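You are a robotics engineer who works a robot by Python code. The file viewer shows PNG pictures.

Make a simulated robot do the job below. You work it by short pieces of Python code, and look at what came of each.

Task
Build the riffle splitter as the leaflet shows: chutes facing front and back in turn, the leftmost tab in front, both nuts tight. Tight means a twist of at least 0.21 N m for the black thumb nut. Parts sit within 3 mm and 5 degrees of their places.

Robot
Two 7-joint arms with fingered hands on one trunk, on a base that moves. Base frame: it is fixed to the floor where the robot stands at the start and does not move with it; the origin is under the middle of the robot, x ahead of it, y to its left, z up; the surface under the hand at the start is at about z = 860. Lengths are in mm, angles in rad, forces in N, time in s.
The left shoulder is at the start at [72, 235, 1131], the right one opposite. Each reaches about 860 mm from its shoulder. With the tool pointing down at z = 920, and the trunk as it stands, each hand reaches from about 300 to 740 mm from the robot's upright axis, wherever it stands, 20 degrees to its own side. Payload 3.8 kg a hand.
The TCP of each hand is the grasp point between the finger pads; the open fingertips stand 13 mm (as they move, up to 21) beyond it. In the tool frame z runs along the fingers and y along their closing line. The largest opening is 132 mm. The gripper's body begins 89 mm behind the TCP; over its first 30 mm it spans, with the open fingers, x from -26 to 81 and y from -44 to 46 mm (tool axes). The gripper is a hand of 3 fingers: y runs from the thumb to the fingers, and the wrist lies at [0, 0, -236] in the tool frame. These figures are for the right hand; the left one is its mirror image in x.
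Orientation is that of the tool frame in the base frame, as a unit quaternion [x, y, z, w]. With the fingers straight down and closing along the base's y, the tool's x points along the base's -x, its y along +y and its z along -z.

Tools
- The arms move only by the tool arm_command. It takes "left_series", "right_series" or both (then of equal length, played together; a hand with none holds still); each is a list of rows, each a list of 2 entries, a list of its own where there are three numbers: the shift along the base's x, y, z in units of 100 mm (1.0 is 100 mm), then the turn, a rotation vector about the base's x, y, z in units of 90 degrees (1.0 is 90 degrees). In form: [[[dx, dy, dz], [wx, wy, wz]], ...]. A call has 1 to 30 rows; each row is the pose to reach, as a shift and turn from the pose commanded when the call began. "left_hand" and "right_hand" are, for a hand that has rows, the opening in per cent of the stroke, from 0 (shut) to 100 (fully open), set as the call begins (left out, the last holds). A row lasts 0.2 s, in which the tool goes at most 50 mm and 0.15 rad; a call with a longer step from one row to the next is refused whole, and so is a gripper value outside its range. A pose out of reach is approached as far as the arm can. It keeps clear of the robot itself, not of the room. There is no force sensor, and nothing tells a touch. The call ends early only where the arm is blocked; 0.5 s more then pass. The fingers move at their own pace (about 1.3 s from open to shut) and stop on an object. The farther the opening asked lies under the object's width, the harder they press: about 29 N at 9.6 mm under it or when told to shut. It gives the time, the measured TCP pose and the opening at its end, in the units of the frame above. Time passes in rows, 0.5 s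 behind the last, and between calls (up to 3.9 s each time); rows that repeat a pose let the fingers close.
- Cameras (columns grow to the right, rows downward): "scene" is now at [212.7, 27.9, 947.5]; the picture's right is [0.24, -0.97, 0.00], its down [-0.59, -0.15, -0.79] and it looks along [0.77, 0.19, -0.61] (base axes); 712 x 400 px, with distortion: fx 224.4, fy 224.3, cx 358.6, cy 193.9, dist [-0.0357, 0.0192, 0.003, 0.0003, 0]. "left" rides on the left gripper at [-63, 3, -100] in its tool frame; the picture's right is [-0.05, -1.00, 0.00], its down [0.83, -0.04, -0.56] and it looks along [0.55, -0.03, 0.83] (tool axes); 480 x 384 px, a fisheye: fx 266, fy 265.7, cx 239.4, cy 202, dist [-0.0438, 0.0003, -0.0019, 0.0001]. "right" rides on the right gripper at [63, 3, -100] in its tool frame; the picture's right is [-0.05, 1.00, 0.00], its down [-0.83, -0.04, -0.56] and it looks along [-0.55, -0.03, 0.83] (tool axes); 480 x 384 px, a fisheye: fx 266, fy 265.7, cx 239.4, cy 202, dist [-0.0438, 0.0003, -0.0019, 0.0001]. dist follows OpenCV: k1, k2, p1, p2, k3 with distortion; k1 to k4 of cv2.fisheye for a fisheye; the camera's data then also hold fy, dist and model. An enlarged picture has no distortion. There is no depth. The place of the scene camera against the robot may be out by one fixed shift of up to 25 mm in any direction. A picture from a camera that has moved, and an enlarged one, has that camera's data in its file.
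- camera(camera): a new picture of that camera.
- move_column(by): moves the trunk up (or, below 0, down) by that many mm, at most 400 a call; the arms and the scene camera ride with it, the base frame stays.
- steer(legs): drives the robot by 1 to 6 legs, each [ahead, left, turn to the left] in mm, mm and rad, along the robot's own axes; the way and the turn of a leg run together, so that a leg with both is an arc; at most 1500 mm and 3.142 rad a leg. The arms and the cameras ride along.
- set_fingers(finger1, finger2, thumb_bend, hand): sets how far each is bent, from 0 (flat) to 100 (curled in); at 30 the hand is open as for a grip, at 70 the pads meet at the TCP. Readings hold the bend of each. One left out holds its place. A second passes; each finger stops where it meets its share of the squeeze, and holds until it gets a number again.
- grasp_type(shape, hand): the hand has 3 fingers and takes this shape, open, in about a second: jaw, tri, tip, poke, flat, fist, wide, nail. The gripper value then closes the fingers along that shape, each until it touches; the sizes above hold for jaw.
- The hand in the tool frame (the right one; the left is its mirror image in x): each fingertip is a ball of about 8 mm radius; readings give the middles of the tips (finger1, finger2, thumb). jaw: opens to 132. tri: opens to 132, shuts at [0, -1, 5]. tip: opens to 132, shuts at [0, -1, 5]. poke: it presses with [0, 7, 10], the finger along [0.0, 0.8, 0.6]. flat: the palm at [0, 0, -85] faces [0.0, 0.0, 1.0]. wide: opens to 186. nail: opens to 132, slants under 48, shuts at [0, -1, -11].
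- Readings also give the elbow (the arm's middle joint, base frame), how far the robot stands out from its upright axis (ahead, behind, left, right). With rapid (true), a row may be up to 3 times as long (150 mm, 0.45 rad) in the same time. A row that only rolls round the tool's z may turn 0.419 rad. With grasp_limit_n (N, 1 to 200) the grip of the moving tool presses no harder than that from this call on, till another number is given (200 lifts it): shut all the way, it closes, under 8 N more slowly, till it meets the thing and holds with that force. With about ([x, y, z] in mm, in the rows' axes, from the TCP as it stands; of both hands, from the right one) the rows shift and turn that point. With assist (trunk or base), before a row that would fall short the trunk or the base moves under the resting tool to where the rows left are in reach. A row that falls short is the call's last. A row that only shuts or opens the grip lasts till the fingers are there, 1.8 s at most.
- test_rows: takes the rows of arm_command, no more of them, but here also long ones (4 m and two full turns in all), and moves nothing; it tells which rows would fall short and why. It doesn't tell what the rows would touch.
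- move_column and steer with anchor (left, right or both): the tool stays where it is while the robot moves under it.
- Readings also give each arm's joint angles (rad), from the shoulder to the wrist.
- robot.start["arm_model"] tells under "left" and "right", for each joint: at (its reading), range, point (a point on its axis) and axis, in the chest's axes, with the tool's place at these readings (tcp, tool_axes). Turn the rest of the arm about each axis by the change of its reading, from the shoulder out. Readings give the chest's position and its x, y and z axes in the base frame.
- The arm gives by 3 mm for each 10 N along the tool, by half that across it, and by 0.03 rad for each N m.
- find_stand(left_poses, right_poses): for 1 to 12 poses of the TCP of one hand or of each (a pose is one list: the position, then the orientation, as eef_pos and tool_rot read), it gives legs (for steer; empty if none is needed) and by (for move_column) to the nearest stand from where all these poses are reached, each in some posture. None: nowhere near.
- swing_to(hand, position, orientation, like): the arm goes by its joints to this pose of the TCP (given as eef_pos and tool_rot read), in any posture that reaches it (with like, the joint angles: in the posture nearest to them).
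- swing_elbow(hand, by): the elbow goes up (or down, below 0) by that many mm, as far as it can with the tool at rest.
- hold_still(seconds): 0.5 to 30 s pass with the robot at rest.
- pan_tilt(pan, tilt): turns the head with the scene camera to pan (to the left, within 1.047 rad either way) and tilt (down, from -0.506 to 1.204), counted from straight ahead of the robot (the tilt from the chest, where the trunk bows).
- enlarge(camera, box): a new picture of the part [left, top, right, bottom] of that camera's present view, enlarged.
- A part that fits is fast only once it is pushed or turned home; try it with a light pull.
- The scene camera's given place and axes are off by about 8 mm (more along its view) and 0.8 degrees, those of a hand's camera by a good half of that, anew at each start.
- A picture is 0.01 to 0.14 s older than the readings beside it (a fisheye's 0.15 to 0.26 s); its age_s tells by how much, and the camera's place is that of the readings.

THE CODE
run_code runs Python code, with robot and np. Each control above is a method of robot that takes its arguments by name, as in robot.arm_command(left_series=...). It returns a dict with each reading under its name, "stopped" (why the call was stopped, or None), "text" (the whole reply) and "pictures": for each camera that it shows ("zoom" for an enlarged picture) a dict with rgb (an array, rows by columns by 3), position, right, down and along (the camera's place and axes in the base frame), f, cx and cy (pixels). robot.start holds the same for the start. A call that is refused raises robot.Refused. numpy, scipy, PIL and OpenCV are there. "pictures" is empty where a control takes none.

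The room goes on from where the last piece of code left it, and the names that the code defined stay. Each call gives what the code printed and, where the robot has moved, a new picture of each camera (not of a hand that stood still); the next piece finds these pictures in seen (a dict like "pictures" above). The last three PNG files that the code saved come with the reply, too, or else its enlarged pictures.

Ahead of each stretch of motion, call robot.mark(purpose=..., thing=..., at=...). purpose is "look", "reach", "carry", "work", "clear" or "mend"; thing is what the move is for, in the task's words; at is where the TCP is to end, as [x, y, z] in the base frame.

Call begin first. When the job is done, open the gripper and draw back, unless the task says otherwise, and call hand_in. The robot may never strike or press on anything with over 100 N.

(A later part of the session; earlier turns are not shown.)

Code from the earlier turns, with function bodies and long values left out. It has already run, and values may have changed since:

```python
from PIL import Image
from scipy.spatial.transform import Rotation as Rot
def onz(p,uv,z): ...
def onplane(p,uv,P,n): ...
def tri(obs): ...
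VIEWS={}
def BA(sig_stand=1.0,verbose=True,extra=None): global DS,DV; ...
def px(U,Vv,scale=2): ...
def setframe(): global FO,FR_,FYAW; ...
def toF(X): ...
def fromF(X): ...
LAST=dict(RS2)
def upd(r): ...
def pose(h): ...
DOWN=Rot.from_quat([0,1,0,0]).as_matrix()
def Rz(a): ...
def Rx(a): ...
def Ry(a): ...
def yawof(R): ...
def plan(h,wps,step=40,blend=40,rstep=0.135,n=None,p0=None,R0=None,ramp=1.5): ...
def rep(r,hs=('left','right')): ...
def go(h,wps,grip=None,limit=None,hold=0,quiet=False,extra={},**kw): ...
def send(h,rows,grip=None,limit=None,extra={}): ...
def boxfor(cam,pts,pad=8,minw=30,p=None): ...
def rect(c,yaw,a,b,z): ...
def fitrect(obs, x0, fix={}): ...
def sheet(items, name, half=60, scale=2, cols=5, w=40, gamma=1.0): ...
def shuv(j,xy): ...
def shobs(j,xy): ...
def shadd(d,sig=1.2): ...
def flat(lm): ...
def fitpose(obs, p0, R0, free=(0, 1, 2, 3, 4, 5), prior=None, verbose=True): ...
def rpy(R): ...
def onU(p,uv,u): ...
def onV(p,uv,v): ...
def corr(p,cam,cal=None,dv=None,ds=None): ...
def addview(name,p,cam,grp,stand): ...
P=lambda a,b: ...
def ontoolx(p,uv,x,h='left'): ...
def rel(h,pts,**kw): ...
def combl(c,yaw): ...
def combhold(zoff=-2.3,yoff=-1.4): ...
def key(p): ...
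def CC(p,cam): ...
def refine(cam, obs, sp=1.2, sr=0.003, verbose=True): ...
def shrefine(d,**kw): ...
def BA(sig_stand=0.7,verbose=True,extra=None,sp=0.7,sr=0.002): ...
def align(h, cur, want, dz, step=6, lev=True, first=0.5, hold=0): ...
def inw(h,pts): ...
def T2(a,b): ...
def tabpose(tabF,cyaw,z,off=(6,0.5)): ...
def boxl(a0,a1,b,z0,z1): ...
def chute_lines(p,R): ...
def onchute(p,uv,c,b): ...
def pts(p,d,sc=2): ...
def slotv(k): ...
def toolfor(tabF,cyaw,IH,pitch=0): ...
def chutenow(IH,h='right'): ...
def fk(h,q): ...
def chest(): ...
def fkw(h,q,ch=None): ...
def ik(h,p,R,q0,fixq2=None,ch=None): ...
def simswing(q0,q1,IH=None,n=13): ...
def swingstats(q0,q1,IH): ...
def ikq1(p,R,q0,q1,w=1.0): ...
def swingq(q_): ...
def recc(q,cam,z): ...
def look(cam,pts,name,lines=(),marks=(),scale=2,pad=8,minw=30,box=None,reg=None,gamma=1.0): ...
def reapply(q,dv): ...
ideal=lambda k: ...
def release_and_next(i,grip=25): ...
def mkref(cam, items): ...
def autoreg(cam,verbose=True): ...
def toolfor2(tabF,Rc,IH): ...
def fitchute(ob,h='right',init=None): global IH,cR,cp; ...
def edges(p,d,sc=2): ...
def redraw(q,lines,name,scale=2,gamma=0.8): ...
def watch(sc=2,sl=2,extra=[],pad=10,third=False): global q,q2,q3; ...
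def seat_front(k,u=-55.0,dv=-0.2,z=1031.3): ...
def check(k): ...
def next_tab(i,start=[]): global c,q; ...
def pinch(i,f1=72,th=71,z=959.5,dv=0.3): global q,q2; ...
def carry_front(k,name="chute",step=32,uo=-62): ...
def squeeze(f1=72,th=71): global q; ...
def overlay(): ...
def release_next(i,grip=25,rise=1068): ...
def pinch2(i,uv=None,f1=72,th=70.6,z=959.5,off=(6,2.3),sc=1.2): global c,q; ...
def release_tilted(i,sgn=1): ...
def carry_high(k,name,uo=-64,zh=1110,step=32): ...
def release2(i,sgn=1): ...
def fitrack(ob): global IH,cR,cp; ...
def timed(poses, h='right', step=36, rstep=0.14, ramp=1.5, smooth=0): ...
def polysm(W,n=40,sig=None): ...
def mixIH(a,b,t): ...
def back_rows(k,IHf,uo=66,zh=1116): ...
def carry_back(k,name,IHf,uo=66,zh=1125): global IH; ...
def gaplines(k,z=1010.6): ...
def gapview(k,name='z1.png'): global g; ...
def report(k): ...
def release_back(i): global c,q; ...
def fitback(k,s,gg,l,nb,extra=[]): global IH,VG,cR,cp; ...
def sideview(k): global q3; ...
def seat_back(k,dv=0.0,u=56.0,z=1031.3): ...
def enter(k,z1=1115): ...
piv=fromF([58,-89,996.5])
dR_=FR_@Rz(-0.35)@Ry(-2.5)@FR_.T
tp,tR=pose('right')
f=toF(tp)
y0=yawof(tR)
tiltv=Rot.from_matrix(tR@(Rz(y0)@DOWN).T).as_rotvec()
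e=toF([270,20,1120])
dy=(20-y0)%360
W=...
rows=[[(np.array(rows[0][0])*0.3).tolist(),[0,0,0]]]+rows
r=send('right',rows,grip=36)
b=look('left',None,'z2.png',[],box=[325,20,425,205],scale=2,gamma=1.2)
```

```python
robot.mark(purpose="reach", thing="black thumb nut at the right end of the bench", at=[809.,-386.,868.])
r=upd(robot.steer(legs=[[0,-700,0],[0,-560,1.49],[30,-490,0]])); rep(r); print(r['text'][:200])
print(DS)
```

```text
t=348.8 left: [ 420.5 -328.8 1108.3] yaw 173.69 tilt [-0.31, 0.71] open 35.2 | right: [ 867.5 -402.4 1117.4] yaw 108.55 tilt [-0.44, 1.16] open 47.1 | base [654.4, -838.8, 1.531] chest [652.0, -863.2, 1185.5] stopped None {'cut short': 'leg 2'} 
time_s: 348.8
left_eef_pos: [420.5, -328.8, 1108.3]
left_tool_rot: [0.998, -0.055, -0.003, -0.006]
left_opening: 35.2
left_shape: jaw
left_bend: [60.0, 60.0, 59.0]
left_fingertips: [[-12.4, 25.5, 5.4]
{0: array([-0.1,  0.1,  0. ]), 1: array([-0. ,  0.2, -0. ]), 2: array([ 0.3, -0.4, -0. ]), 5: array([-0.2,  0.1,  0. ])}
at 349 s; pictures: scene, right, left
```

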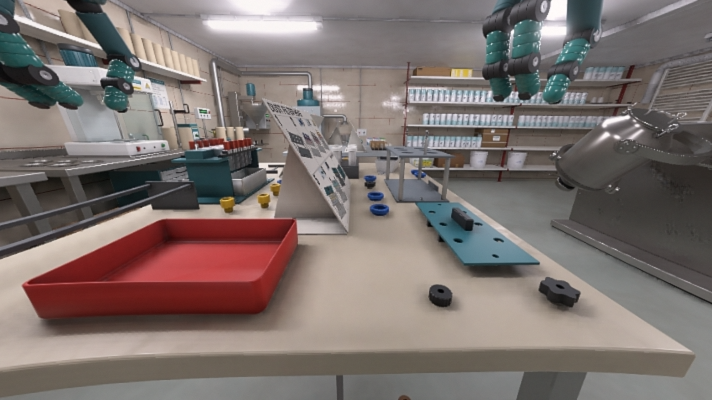

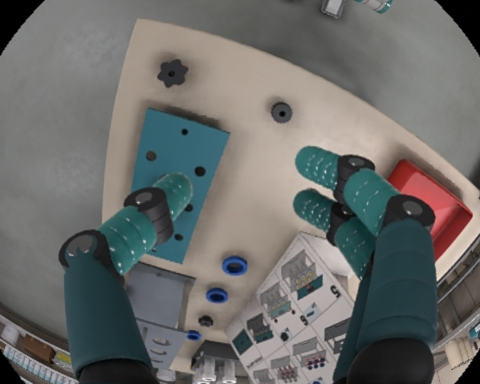

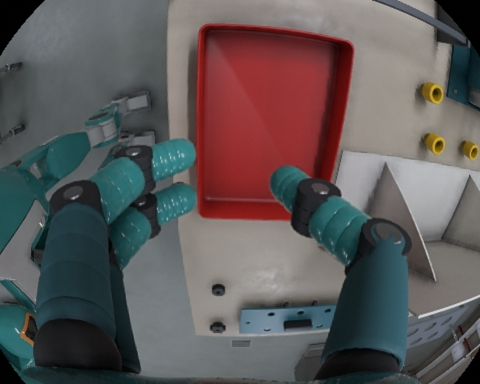

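```python
STAND=6; DS[6]=np.zeros(3)
S=CC(seen['scene'],'scene')
print('mixer foot',[onz(S,u,0).round(0) for u in ((551,227),(640,270),(711,304))],'bench corner',onz(S,(694,353),859).round(0),onz(S,(440,172),859).round(0),onz(S,(340,353),859).round(0))
nb=np.array([809,-386,872.]); circ=lambda c_,r_,n=24: [np.array(c_)+[r_*np.cos(a),r_*np.sin(a),0] for a in np.linspace(0,2*np.pi,n+1)]
a=look('scene',circ(nb,20),'z1.png',[circ(nb,14.35)],scale=1,pad=6); b=look('right',circ(nb,20),'z2.png',[circ(nb,14.35)],scale=1,pad=6)
```

```text
mixer foot [array([3107., 1399.,    0.]), array([3069.,  635.,    0.]), array([3035.,  321.,    0.])] bench corner [1027. -477.  859.] [1198.  418.  859.] [ 672. -446.  859.]
at 349 s; pictures: z1.png, z2.png
```

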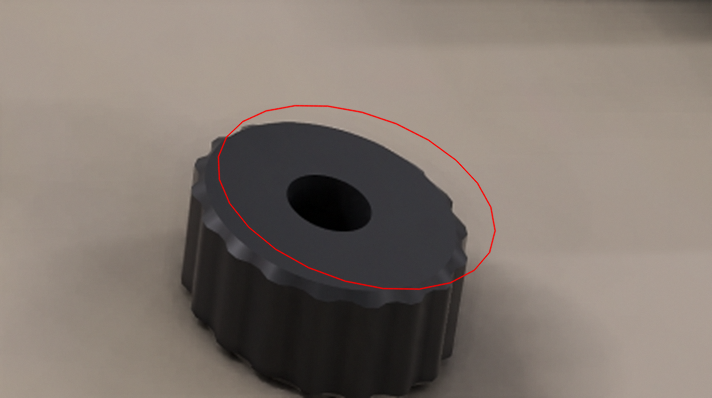

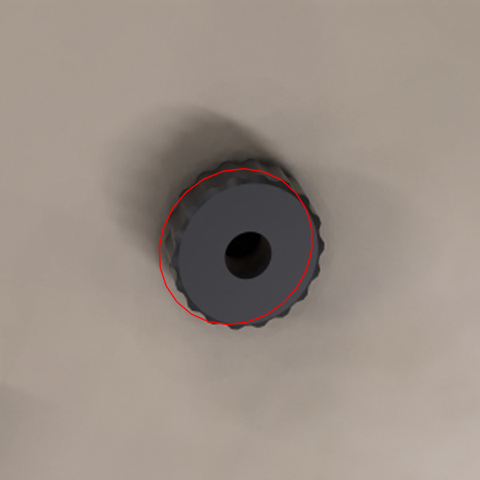

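```python
X,e=tri([(a,(330,203)),(b,(248,256))]); print(X,e, onz(a,(330,203),872),onz(b,(248,256),872))
nb=onz(b,(248,256),872)
robot.mark(purpose="reach", thing="black thumb nut at the right end of the bench", at=[float(nb[0]),float(nb[1]),873.])
R=Rz(108.5)@DOWN; p=np.array([nb[0],nb[1],897])-R@[0,1.25,0]
r=go('right',[(p+[0,0,70],R),(p,R)],blend=50); print(r['right_joint angles'],r['right_fingertips'],r['right_shape'])
a=look('scene',circ(nb,35)+circ(nb+[0,0,60],35),'z1.png',[circ(nb,14.35)],scale=1.5,pad=6); b=look('right',circ(nb,25),'z2.png',[circ(nb,14.35)],scale=1.5,pad=6)
```

```text
[ 806.2 -385.4  870.8] [0.5, 0.5] [ 805.6 -387.2  872. ] [ 806.1 -385.3  872. ]
t=351.4 right: [ 810.4 -384.5  903.8] yaw 108.55 tilt [-0.04, 0.73] open 47.1 | base [654.7, -838.8, 1.531] chest [653.1, -861.5, 1184.9] stopped None  
[1.808, 0.867, -1.848, 1.707, 1.778, -1.075, -0.827] [[12.5, 32.1, 4.6], [-12.1, 32.0, 5.4], [0.4, -32.7, 4.2]] tip
at 351 s; pictures: scene, right, z1.png, z2.png
```

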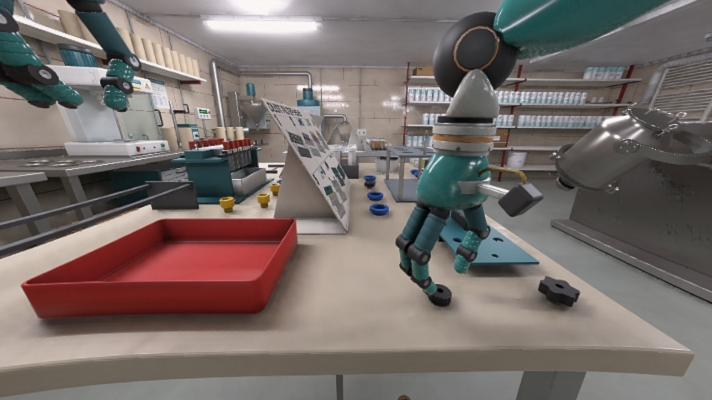

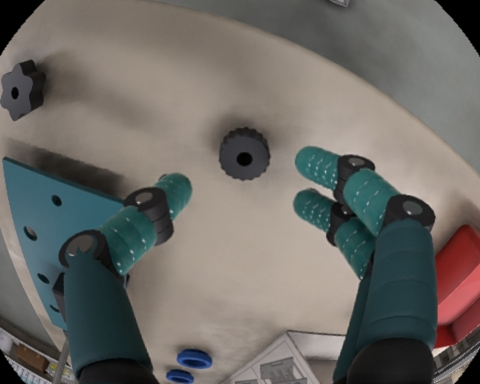

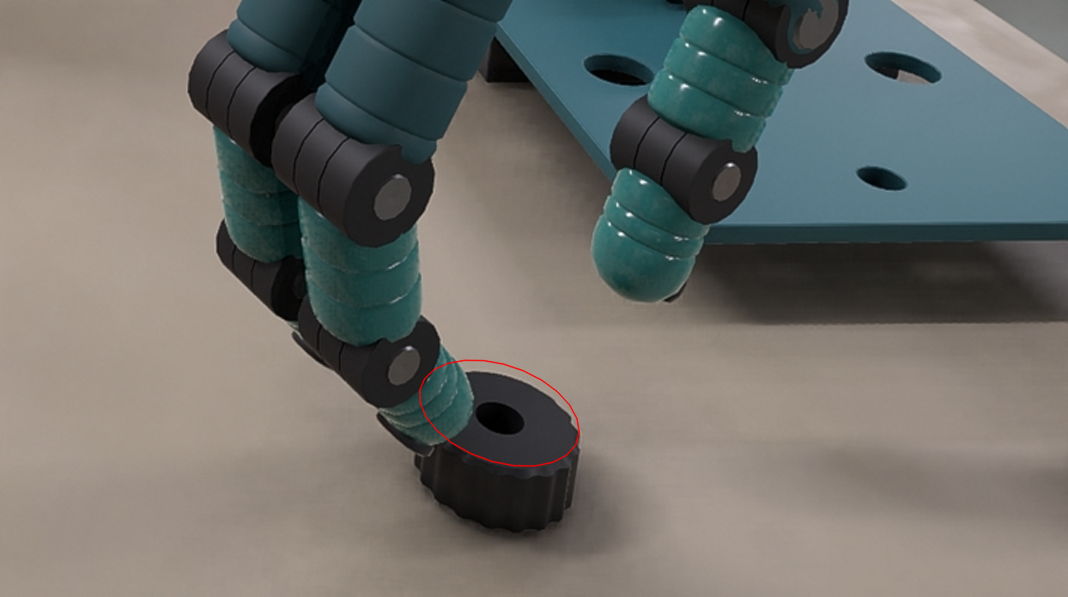

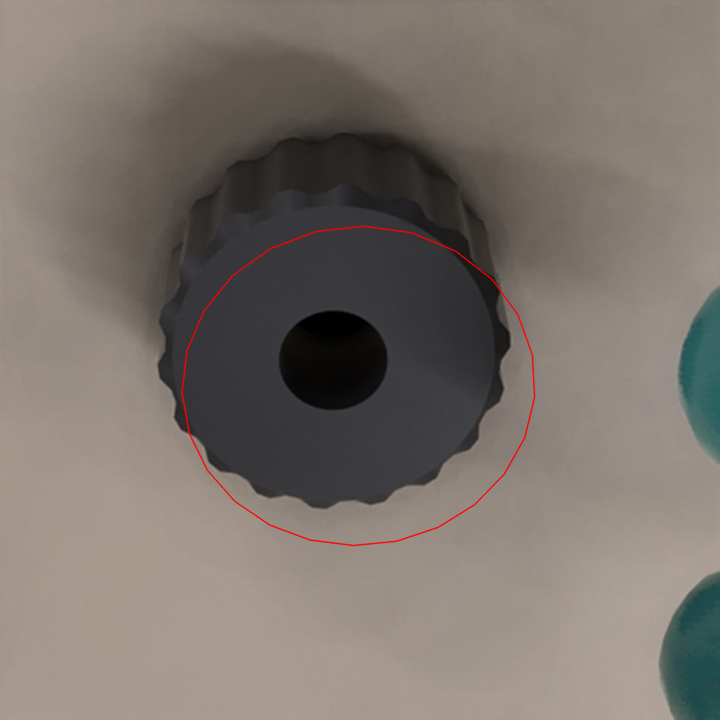

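```python
import re
def cmdoff(h):
    t=robot.test_rows(**{h+'_series':[[[0,0,0],[0,0,0]]]})['text']; T=np.array(eval(re.search(r'\(base frame\): (\[\[.*?\]\])',t).group(1)))
    tp,tR=pose(h); return (T-(tp+np.array(LAST[h+'_fingertips'])@tR.T)).mean(0)
print('commanded minus read',cmdoff('right'),cmdoff('left'))
X,e=tri([(a,px(499,418,1.5)),(b,px(333,360,1.5))]); print(X,e, onz(a,px(499,418,1.5),872),onz(b,px(333,360,1.5),872))
b2=look('right',circ(nb,25),'z2.png',[circ(nb,14.35)],scale=1.5,pad=6); print(b2['position'],b['position'])
```

```text
commanded minus read [-1.6 -0.6 -0.7] [-0.7  0.7 -0.8]
[ 807.8 -385.3  868.9] [1.1, 1.1] [ 805.4 -387.3  872. ] [ 808.9 -387.7  872. ]
[ 827.2 -447.2 1002.3] [ 827.2 -447.2 1002.3]
at 351 s; pictures: scene, z2.png
```

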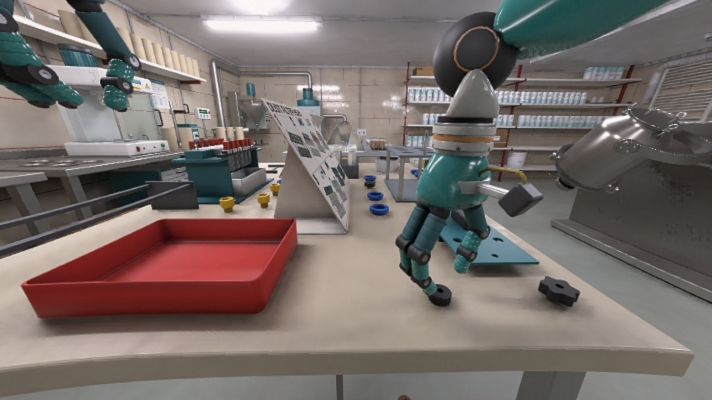

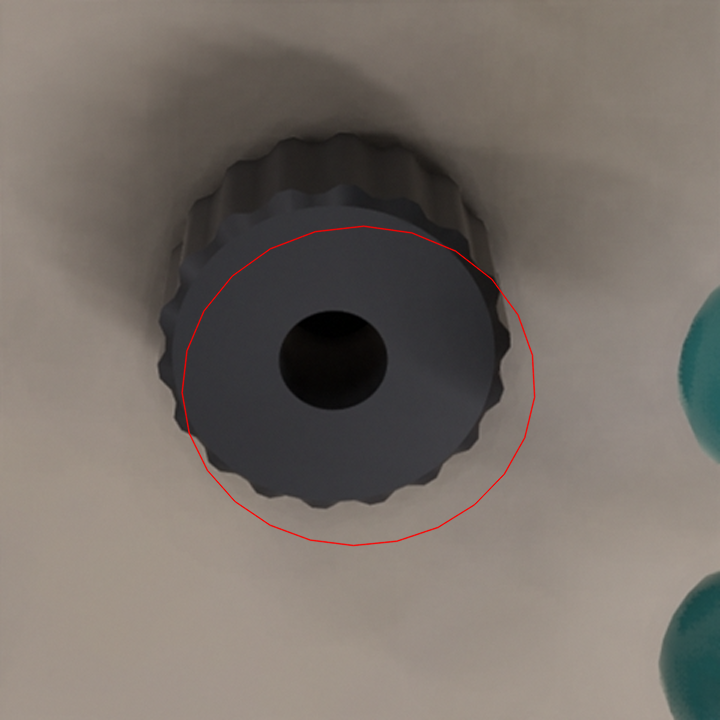

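```python
nb=onz(b,px(333,360,1.5),871.3); p=np.array([nb[0],nb[1],873.0])-R@[0,1.25,0]
r=go('right',[(p+[0,0,12],R),(p,R)],step=14,blend=5,grip=31)
a=look('scene',circ(nb,35)+circ(nb+[0,0,40],35),'z1.png',[circ(nb,14.35)],scale=1.5,pad=6); b=look('right',circ(nb,30),'z2.png',[circ(nb,14.35)],scale=1.5,pad=6); print(r['right_fingertips'])
```

```text
t=352.7 right: [ 808.5 -387.   874.3] yaw 108.30 tilt [0.04, 0.25] open 40.3 | base [654.7, -838.8, 1.529] chest [654.2, -863.1, 1184.6] stopped None  
[[12.2, 28.6, 5.0], [-11.7, 27.7, 4.6], [-0.3, -29.6, 3.5]]
at 353 s; pictures: scene, right, z1.png, z2.png
```

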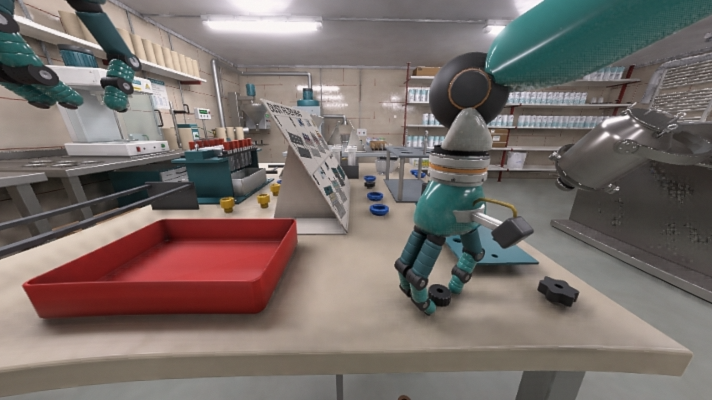

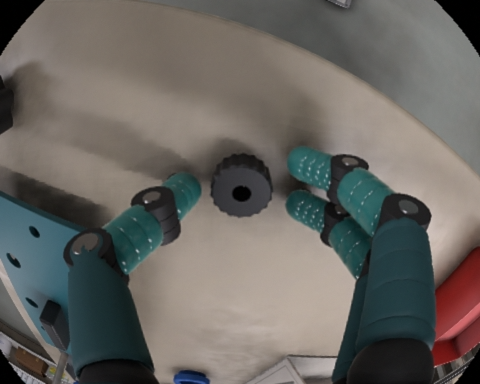

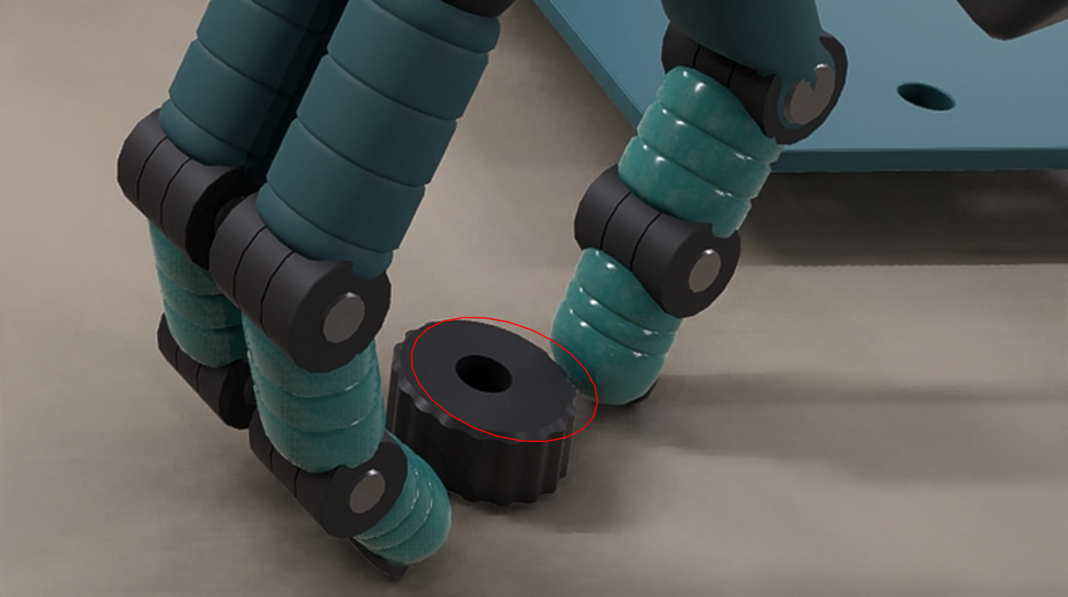

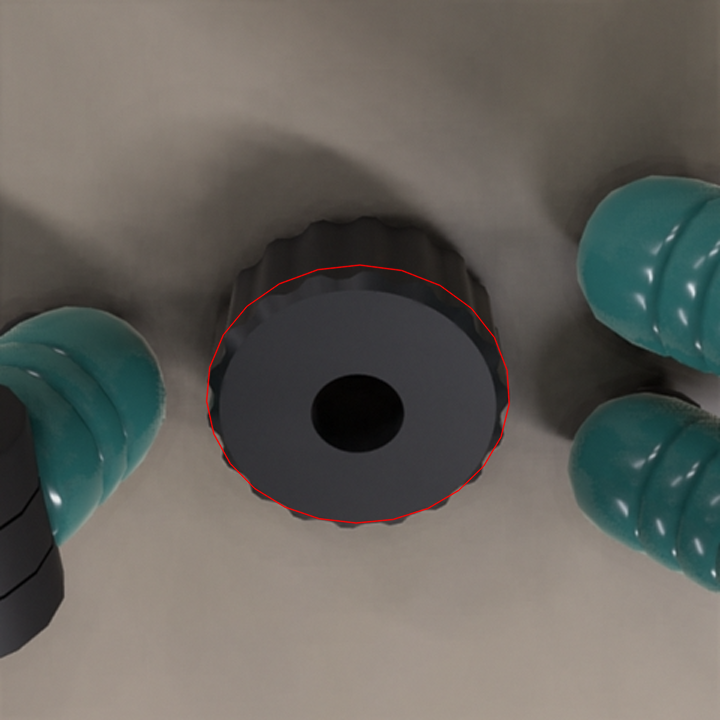

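```python
r=send('right',[[[0,0,0.008],[0,0,0]]],grip=0,limit=20); rep(r,('right',)); print(r['right_fingertips'],r['right_bend'])
a=look('scene',circ(nb,45)+circ(nb+[0,0,70],60),'z1.png',[],scale=2,pad=6); b=look('right',circ(nb,30),'z2.png',[],scale=1.5,pad=6)
```

```text
t=353.4 right: [ 809.7 -386.3  874.2] yaw 108.39 tilt [0.07, 0.09] open 30.0 | base [654.7, -838.7, 1.531] chest [654.4, -863.7, 1183.3] stopped None  
[[12.6, 21.9, 4.4], [-11.5, 21.2, 5.3], [0.2, -24.3, 4.2]] [62.0, 62.0, 61.0]
at 354 s; pictures: scene, right, z1.png, z2.png
```

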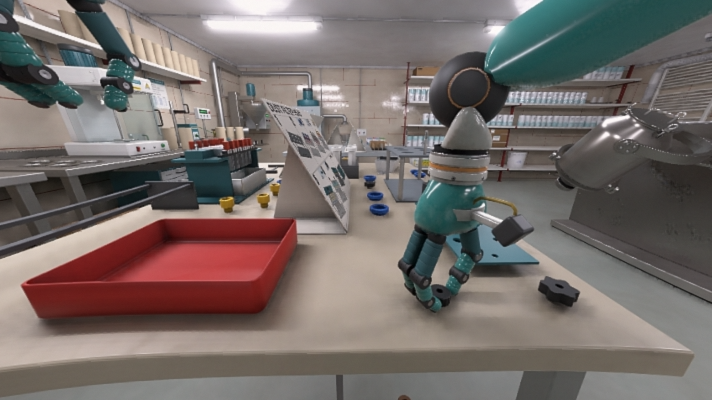

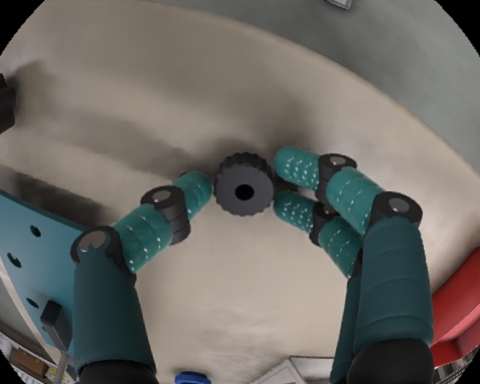

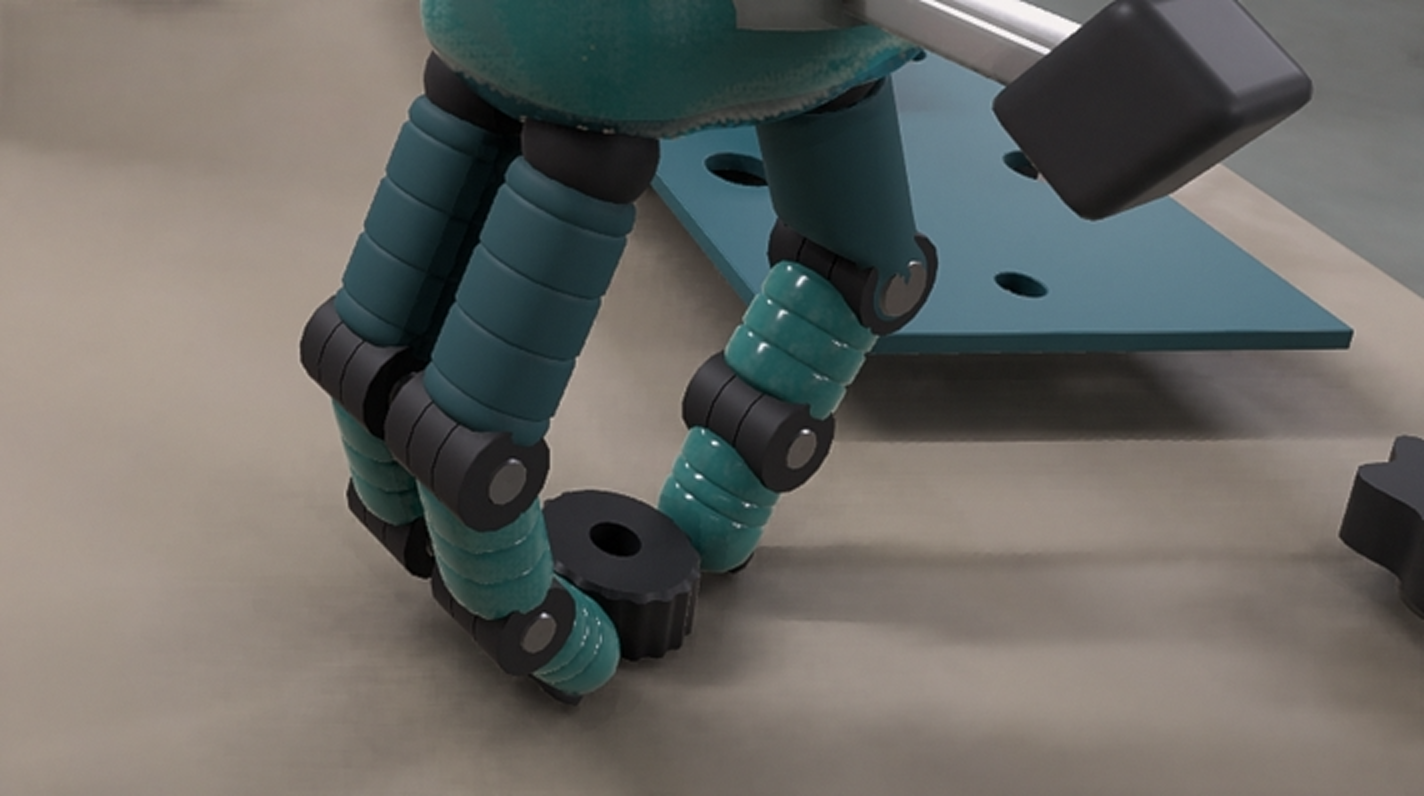

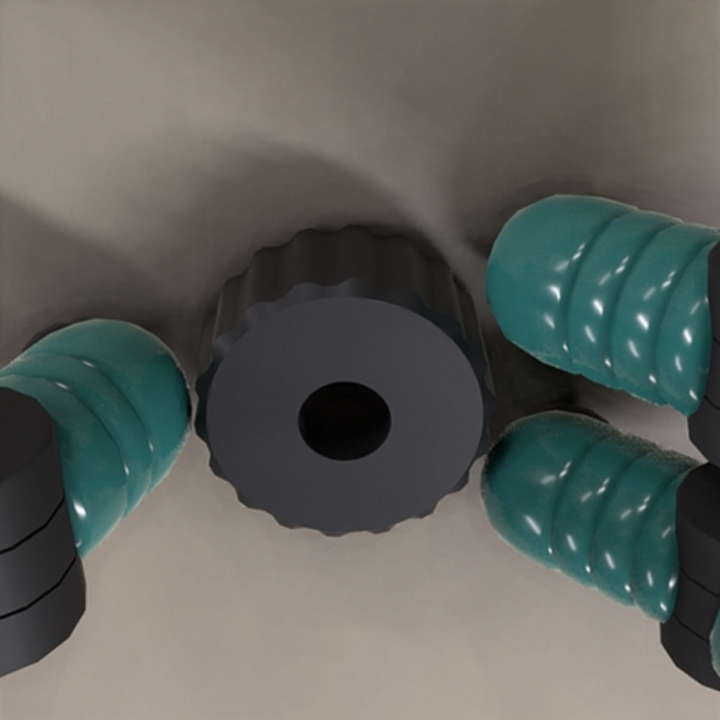

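```python
r=send('right',[[[0,0,0],[0,0,0]]],grip=0,limit=20); rep(r,('right',)); print(r['right_fingertips'],r['right_bend'])
a=look('scene',circ(nb,45)+circ(nb+[0,0,70],60),'z1.png',[],scale=2,pad=6); b=look('right',None,'z2.png',[],box=[40,100,440,384],scale=2.5); b3=look('right',circ(nb,30),'z3.png',[],scale=1.5,pad=6)
```

```text
t=354.3 right: [ 808.2 -387.4  872.7] yaw 108.39 tilt [0.07, 0.09] open 22.5 | base [654.7, -838.8, 1.531] chest [654.3, -863.5, 1183.3] stopped None  
[[12.0, 17.5, 4.0], [-11.8, 17.6, 3.7], [-0.3, -17.8, 3.6]] [65.0, 64.0, 64.0]
at 354 s; pictures: scene, z1.png, z2.png, z3.png
```

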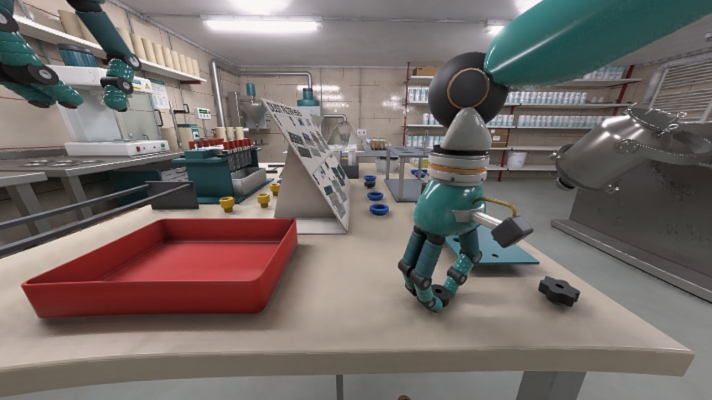

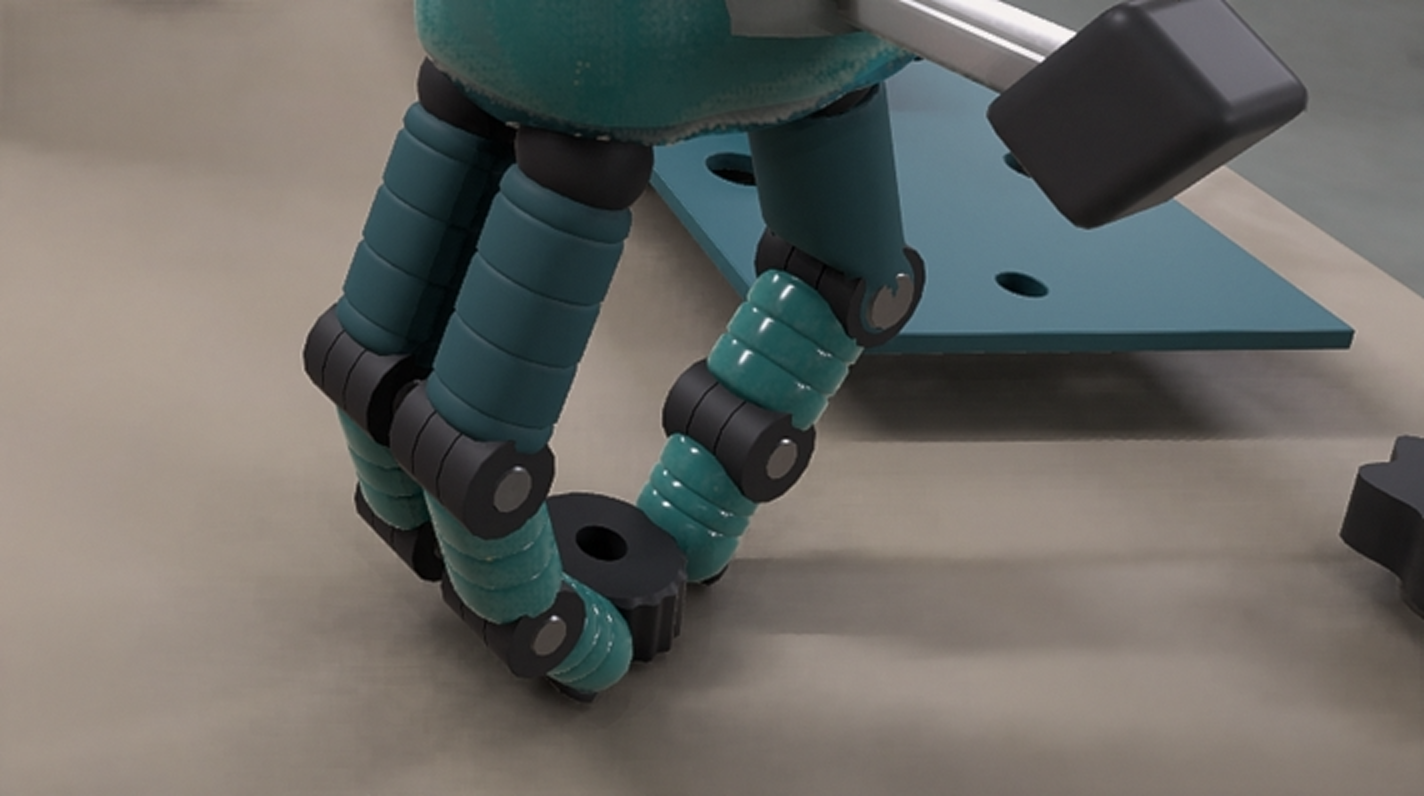

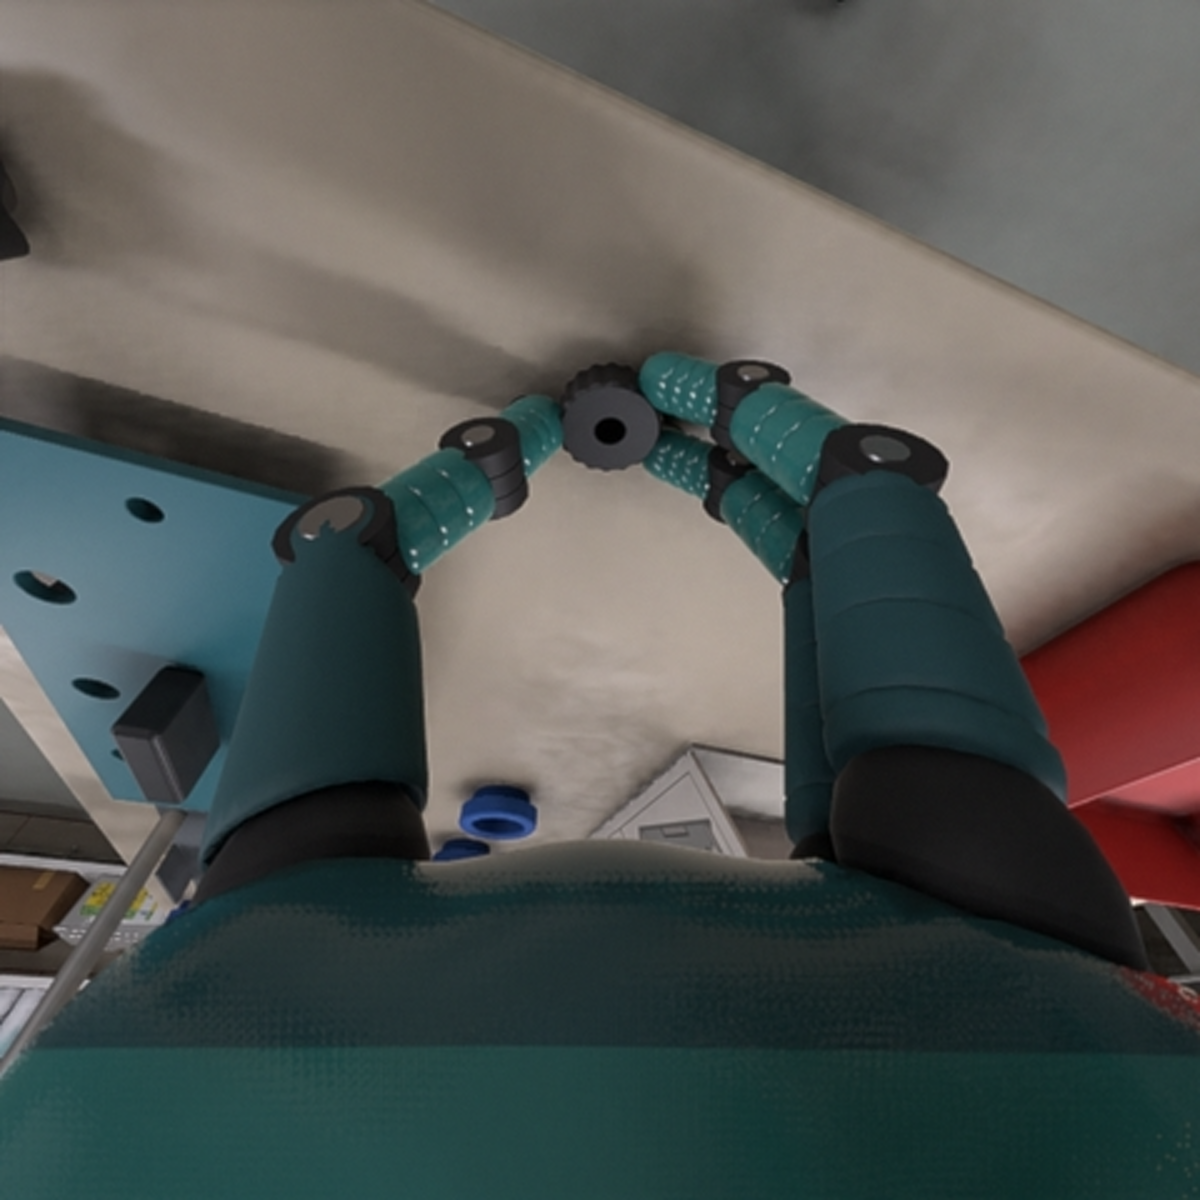

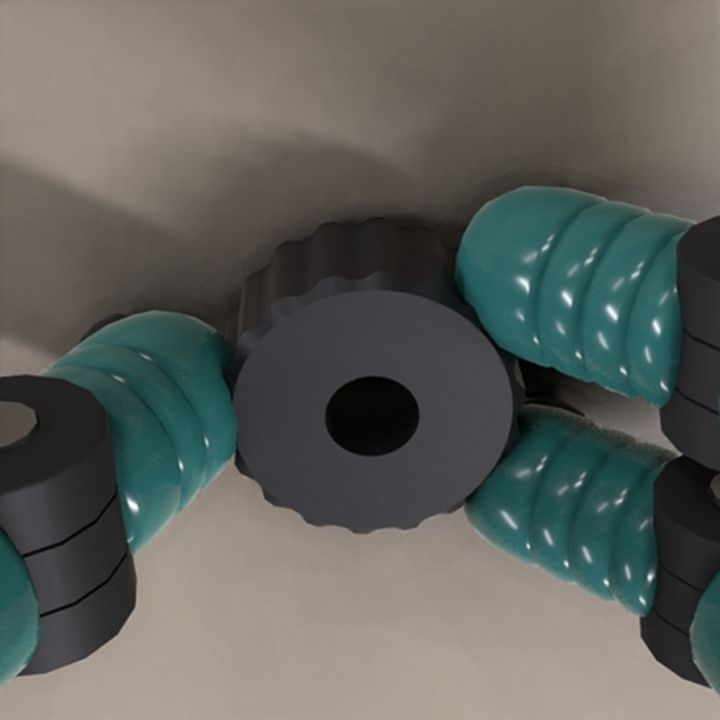

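```python
tp,tR=pose('right')
for nm,ua,ub in (('f1 distal',(550,634),(752,372)),('f1 middle',(513,488),(886,448)),('thumb distal',(782,458),(476,433)),('thumb middle',(893,300),(330,515))):
    X,e=tri([(a,px(*ua,2)),(b,px(*ub,2.5))]); print(nm,((X-tp)@tR).round(1),e)
X,e=tri([(a,px(602,542,2)),(b3,px(372,416,1.5))]); print('nut top',((X-tp)@tR).round(1),e)
def ontool(qq,uv,k,val,h='right'):
    tp,tR=pose(h); return ((onplane(qq,uv,tp+tR[:,k]*val,tR[:,k])-tp)@tR).round(1)
print('edges of the caps',[ontool(b,px(*u,2.5),0,21) for u in ((789,378),(717,378),(948,470),(825,440))],[ontool(b,px(*u,2.5),0,9.5) for u in ((441,440),(517,435),(274,545),(392,500))])
print('nut by hand cam',[ontool(b3,px(372,416,1.5),2,z) for z in (-2,0,2)], np.linalg.norm(ontool(b3,px(325,416,1.5),2,0)-ontool(b3,px(420,416,1.5),2,0)))
```

```text
f1 distal [17.3 34.6 -6.2] [0.7, 0.7]
f1 middle [ 18.2  47.4 -39.5] [0.2, 0.2]
thumb distal [  3.6 -33.3  -6.9] [1.1, 1.1]
thumb middle [  0.2 -60.4 -31.3] [0.4, 0.4]
nut top [-4.7  0.9  5.5] [0.6, 0.6]
edges of the caps [array([ 21. ,  38.8, -16.3]), array([ 21. ,  24. , -14.8]), array([ 21. ,  50.3, -49.3]), array([ 21. ,  36.2, -40.1])] [array([  9.5, -38.2, -16.9]), array([  9.5, -20.8, -16.1]), array([  9.5, -57.7, -48.5]), array([  9.5, -41.4, -37.7])]
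nut by hand cam [array([ 0.7,  0.7, -2. ]), array([-0.6,  0.7, -0. ]), array([-1.8,  0.7,  2. ])] 8.908984229416955
at 354 s; pictures: none, as the robot has not moved
```

```python
def robo(a_,l_,z):
    x,y,h=LAST['robot x, y, heading']; return np.array([x+a_*np.cos(h)-l_*np.sin(h),y+a_*np.sin(h)+l_*np.cos(h),z])
def hdg(): return np.degrees(LAST['robot x, y, heading'][2])
def both(wl,wr,gl=None,gr=None,limit=None,kl={},kr={},test=False):
    L=plan('left',wl,**kl); Rr=plan('right',wr,**kr); n=max(len(L),len(Rr))
    L=plan('left',wl,n=n,**kl); Rr=plan('right',wr,n=n,**kr)
    if test: print(n,robot.test_rows(left_series=L,right_series=Rr)['text'][:400]); return
    a_=dict(left_series=L,right_series=Rr)
    if gl is not None: a_['left_hand']=gl
    if gr is not None: a_['right_hand']=gr
    if limit is not None: a_['grasp_limit_n']=limit
    r=upd(robot.arm_command(**a_)); rep(r); return r
robot.mark(purpose="carry", thing="black thumb nut", at=[float(x) for x in robo(430,-220,1140)])
tp,tR=pose('right')
wr=[(tp+[0,0,60],None),(robo(430,-220,1140),Rz(hdg()+20)@DOWN)]; wl=[(robo(490,160,1150),Rz(hdg()+149)@DOWN)]
both(wl,wr,kr=dict(step=32),test=True)
r=both(wl,wr,gl=40,kr=dict(step=32)); print(r['right_fingertips'],r['left_joint angles'],r['right_joint angles'],r['stands out'])
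```

```text
11 every row is in reach
left fingertips at the last pose, as now bent (base frame): [[528.0, -365.0, 1145.0], [541.0, -345.0, 1145.0], [492.0, -328.0, 1146.0]]
right fingertips at the last pose, as now bent (base frame): [[879.0, -435.0, 1137.0], [871.0, -412.0, 1137.0], [909.0, -413.0, 1138.0]]
t=357.0 left: [ 514.  -345.1 1158.7] yaw -123.28 tilt [-0.18, 0.81] open 53.0 | right: [ 891.3 -420.9 1141.3] yaw 107.82 tilt [-0.03, 0.16] open 21.2 | base [654.7, -838.8, 1.531] chest [653.1, -861.2, 1184.4] stopped None  
[[11.7, 17.1, 5.4], [-10.9, 17.9, 4.9], [-0.6, -18.1, 4.3]] [1.955, 0.969, -1.351, 1.424, -1.215, 1.745, 1.936] [2.162, 1.246, -1.702, 1.756, 2.087, -1.543, -1.045] [540.0, 280.0, 442.0, 510.0]
at 357 s; pictures: scene, right, left
```

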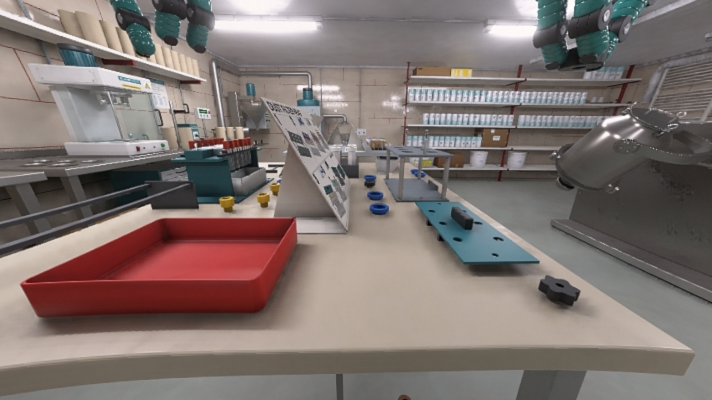

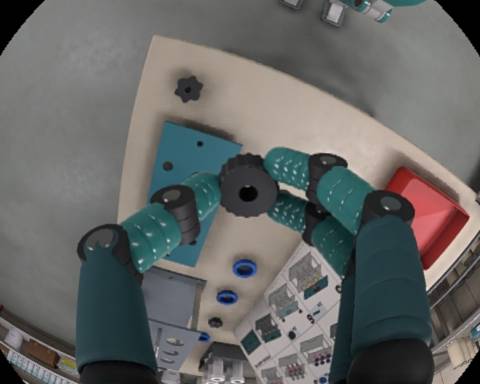

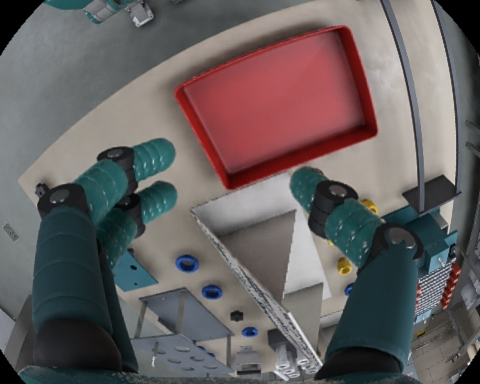

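```python
robot.mark(purpose="reach", thing="hopper", at=[968.,480.,920.])
r=upd(robot.steer(legs=[[-25,-372,0],[0,-610,1.49],[10,-1100,0]])); rep(r); print(r['right_fingertips'])
```

```text
t=375.7 left: [1076.5  457.8 1159.3] yaw -38.43 tilt [-0.87, -0.06] open 53.0 | right: [1185.2  826.  1141.2] yaw -167.48 tilt [-0.11, -0.01] open 20.0 | base [1584.1, 550.5, 3.006] chest [1601.8, 550.7, 1184.3] stopped None {'cut short': 'leg 2'} 
[[11.6, 16.4, 4.7], [-10.9, 17.9, 4.9], [0.4, -17.8, 4.1]]
at 376 s; pictures: scene, right, left
```

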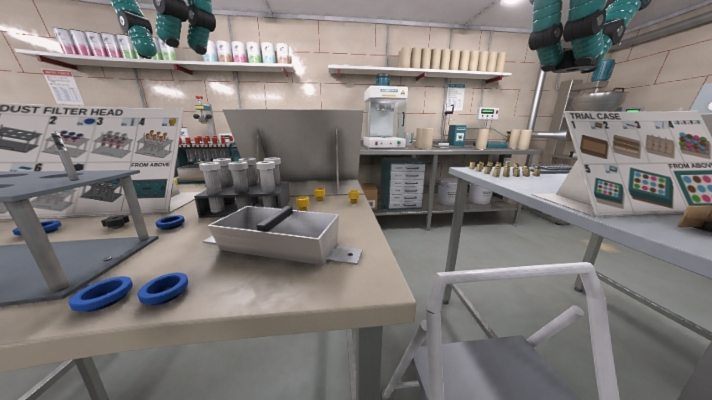

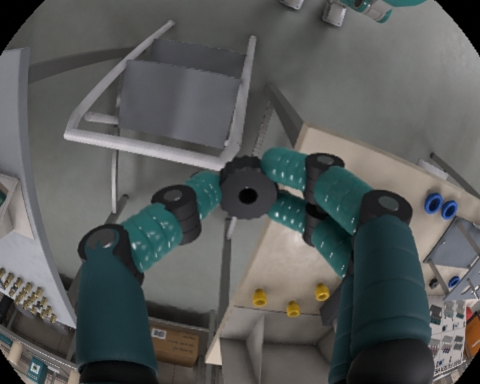

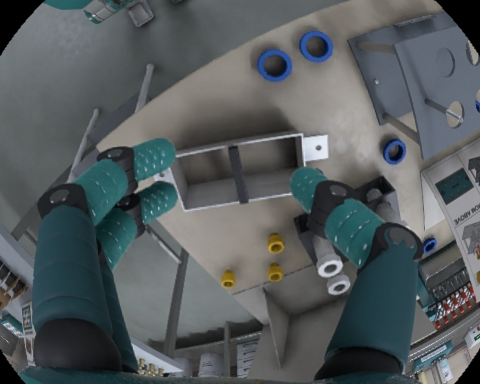

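```python
STAND=7; DS[7]=np.zeros(3)
hs=look('scene',None,'z1.png',[],box=[195,185,375,286],scale=2)
hl=look('left',None,'z2.png',[],box=[135,100,340,240],scale=2.5)
Rp=CC(seen['right'],'right'); print('ladder feet',onz(Rp,(172,22),0),onz(Rp,(253,38),0))
```

```text
ladder feet [1336.6 1171.8    0. ] [1299.1  795.3    0. ]
at 376 s; pictures: z1.png, z2.png
```

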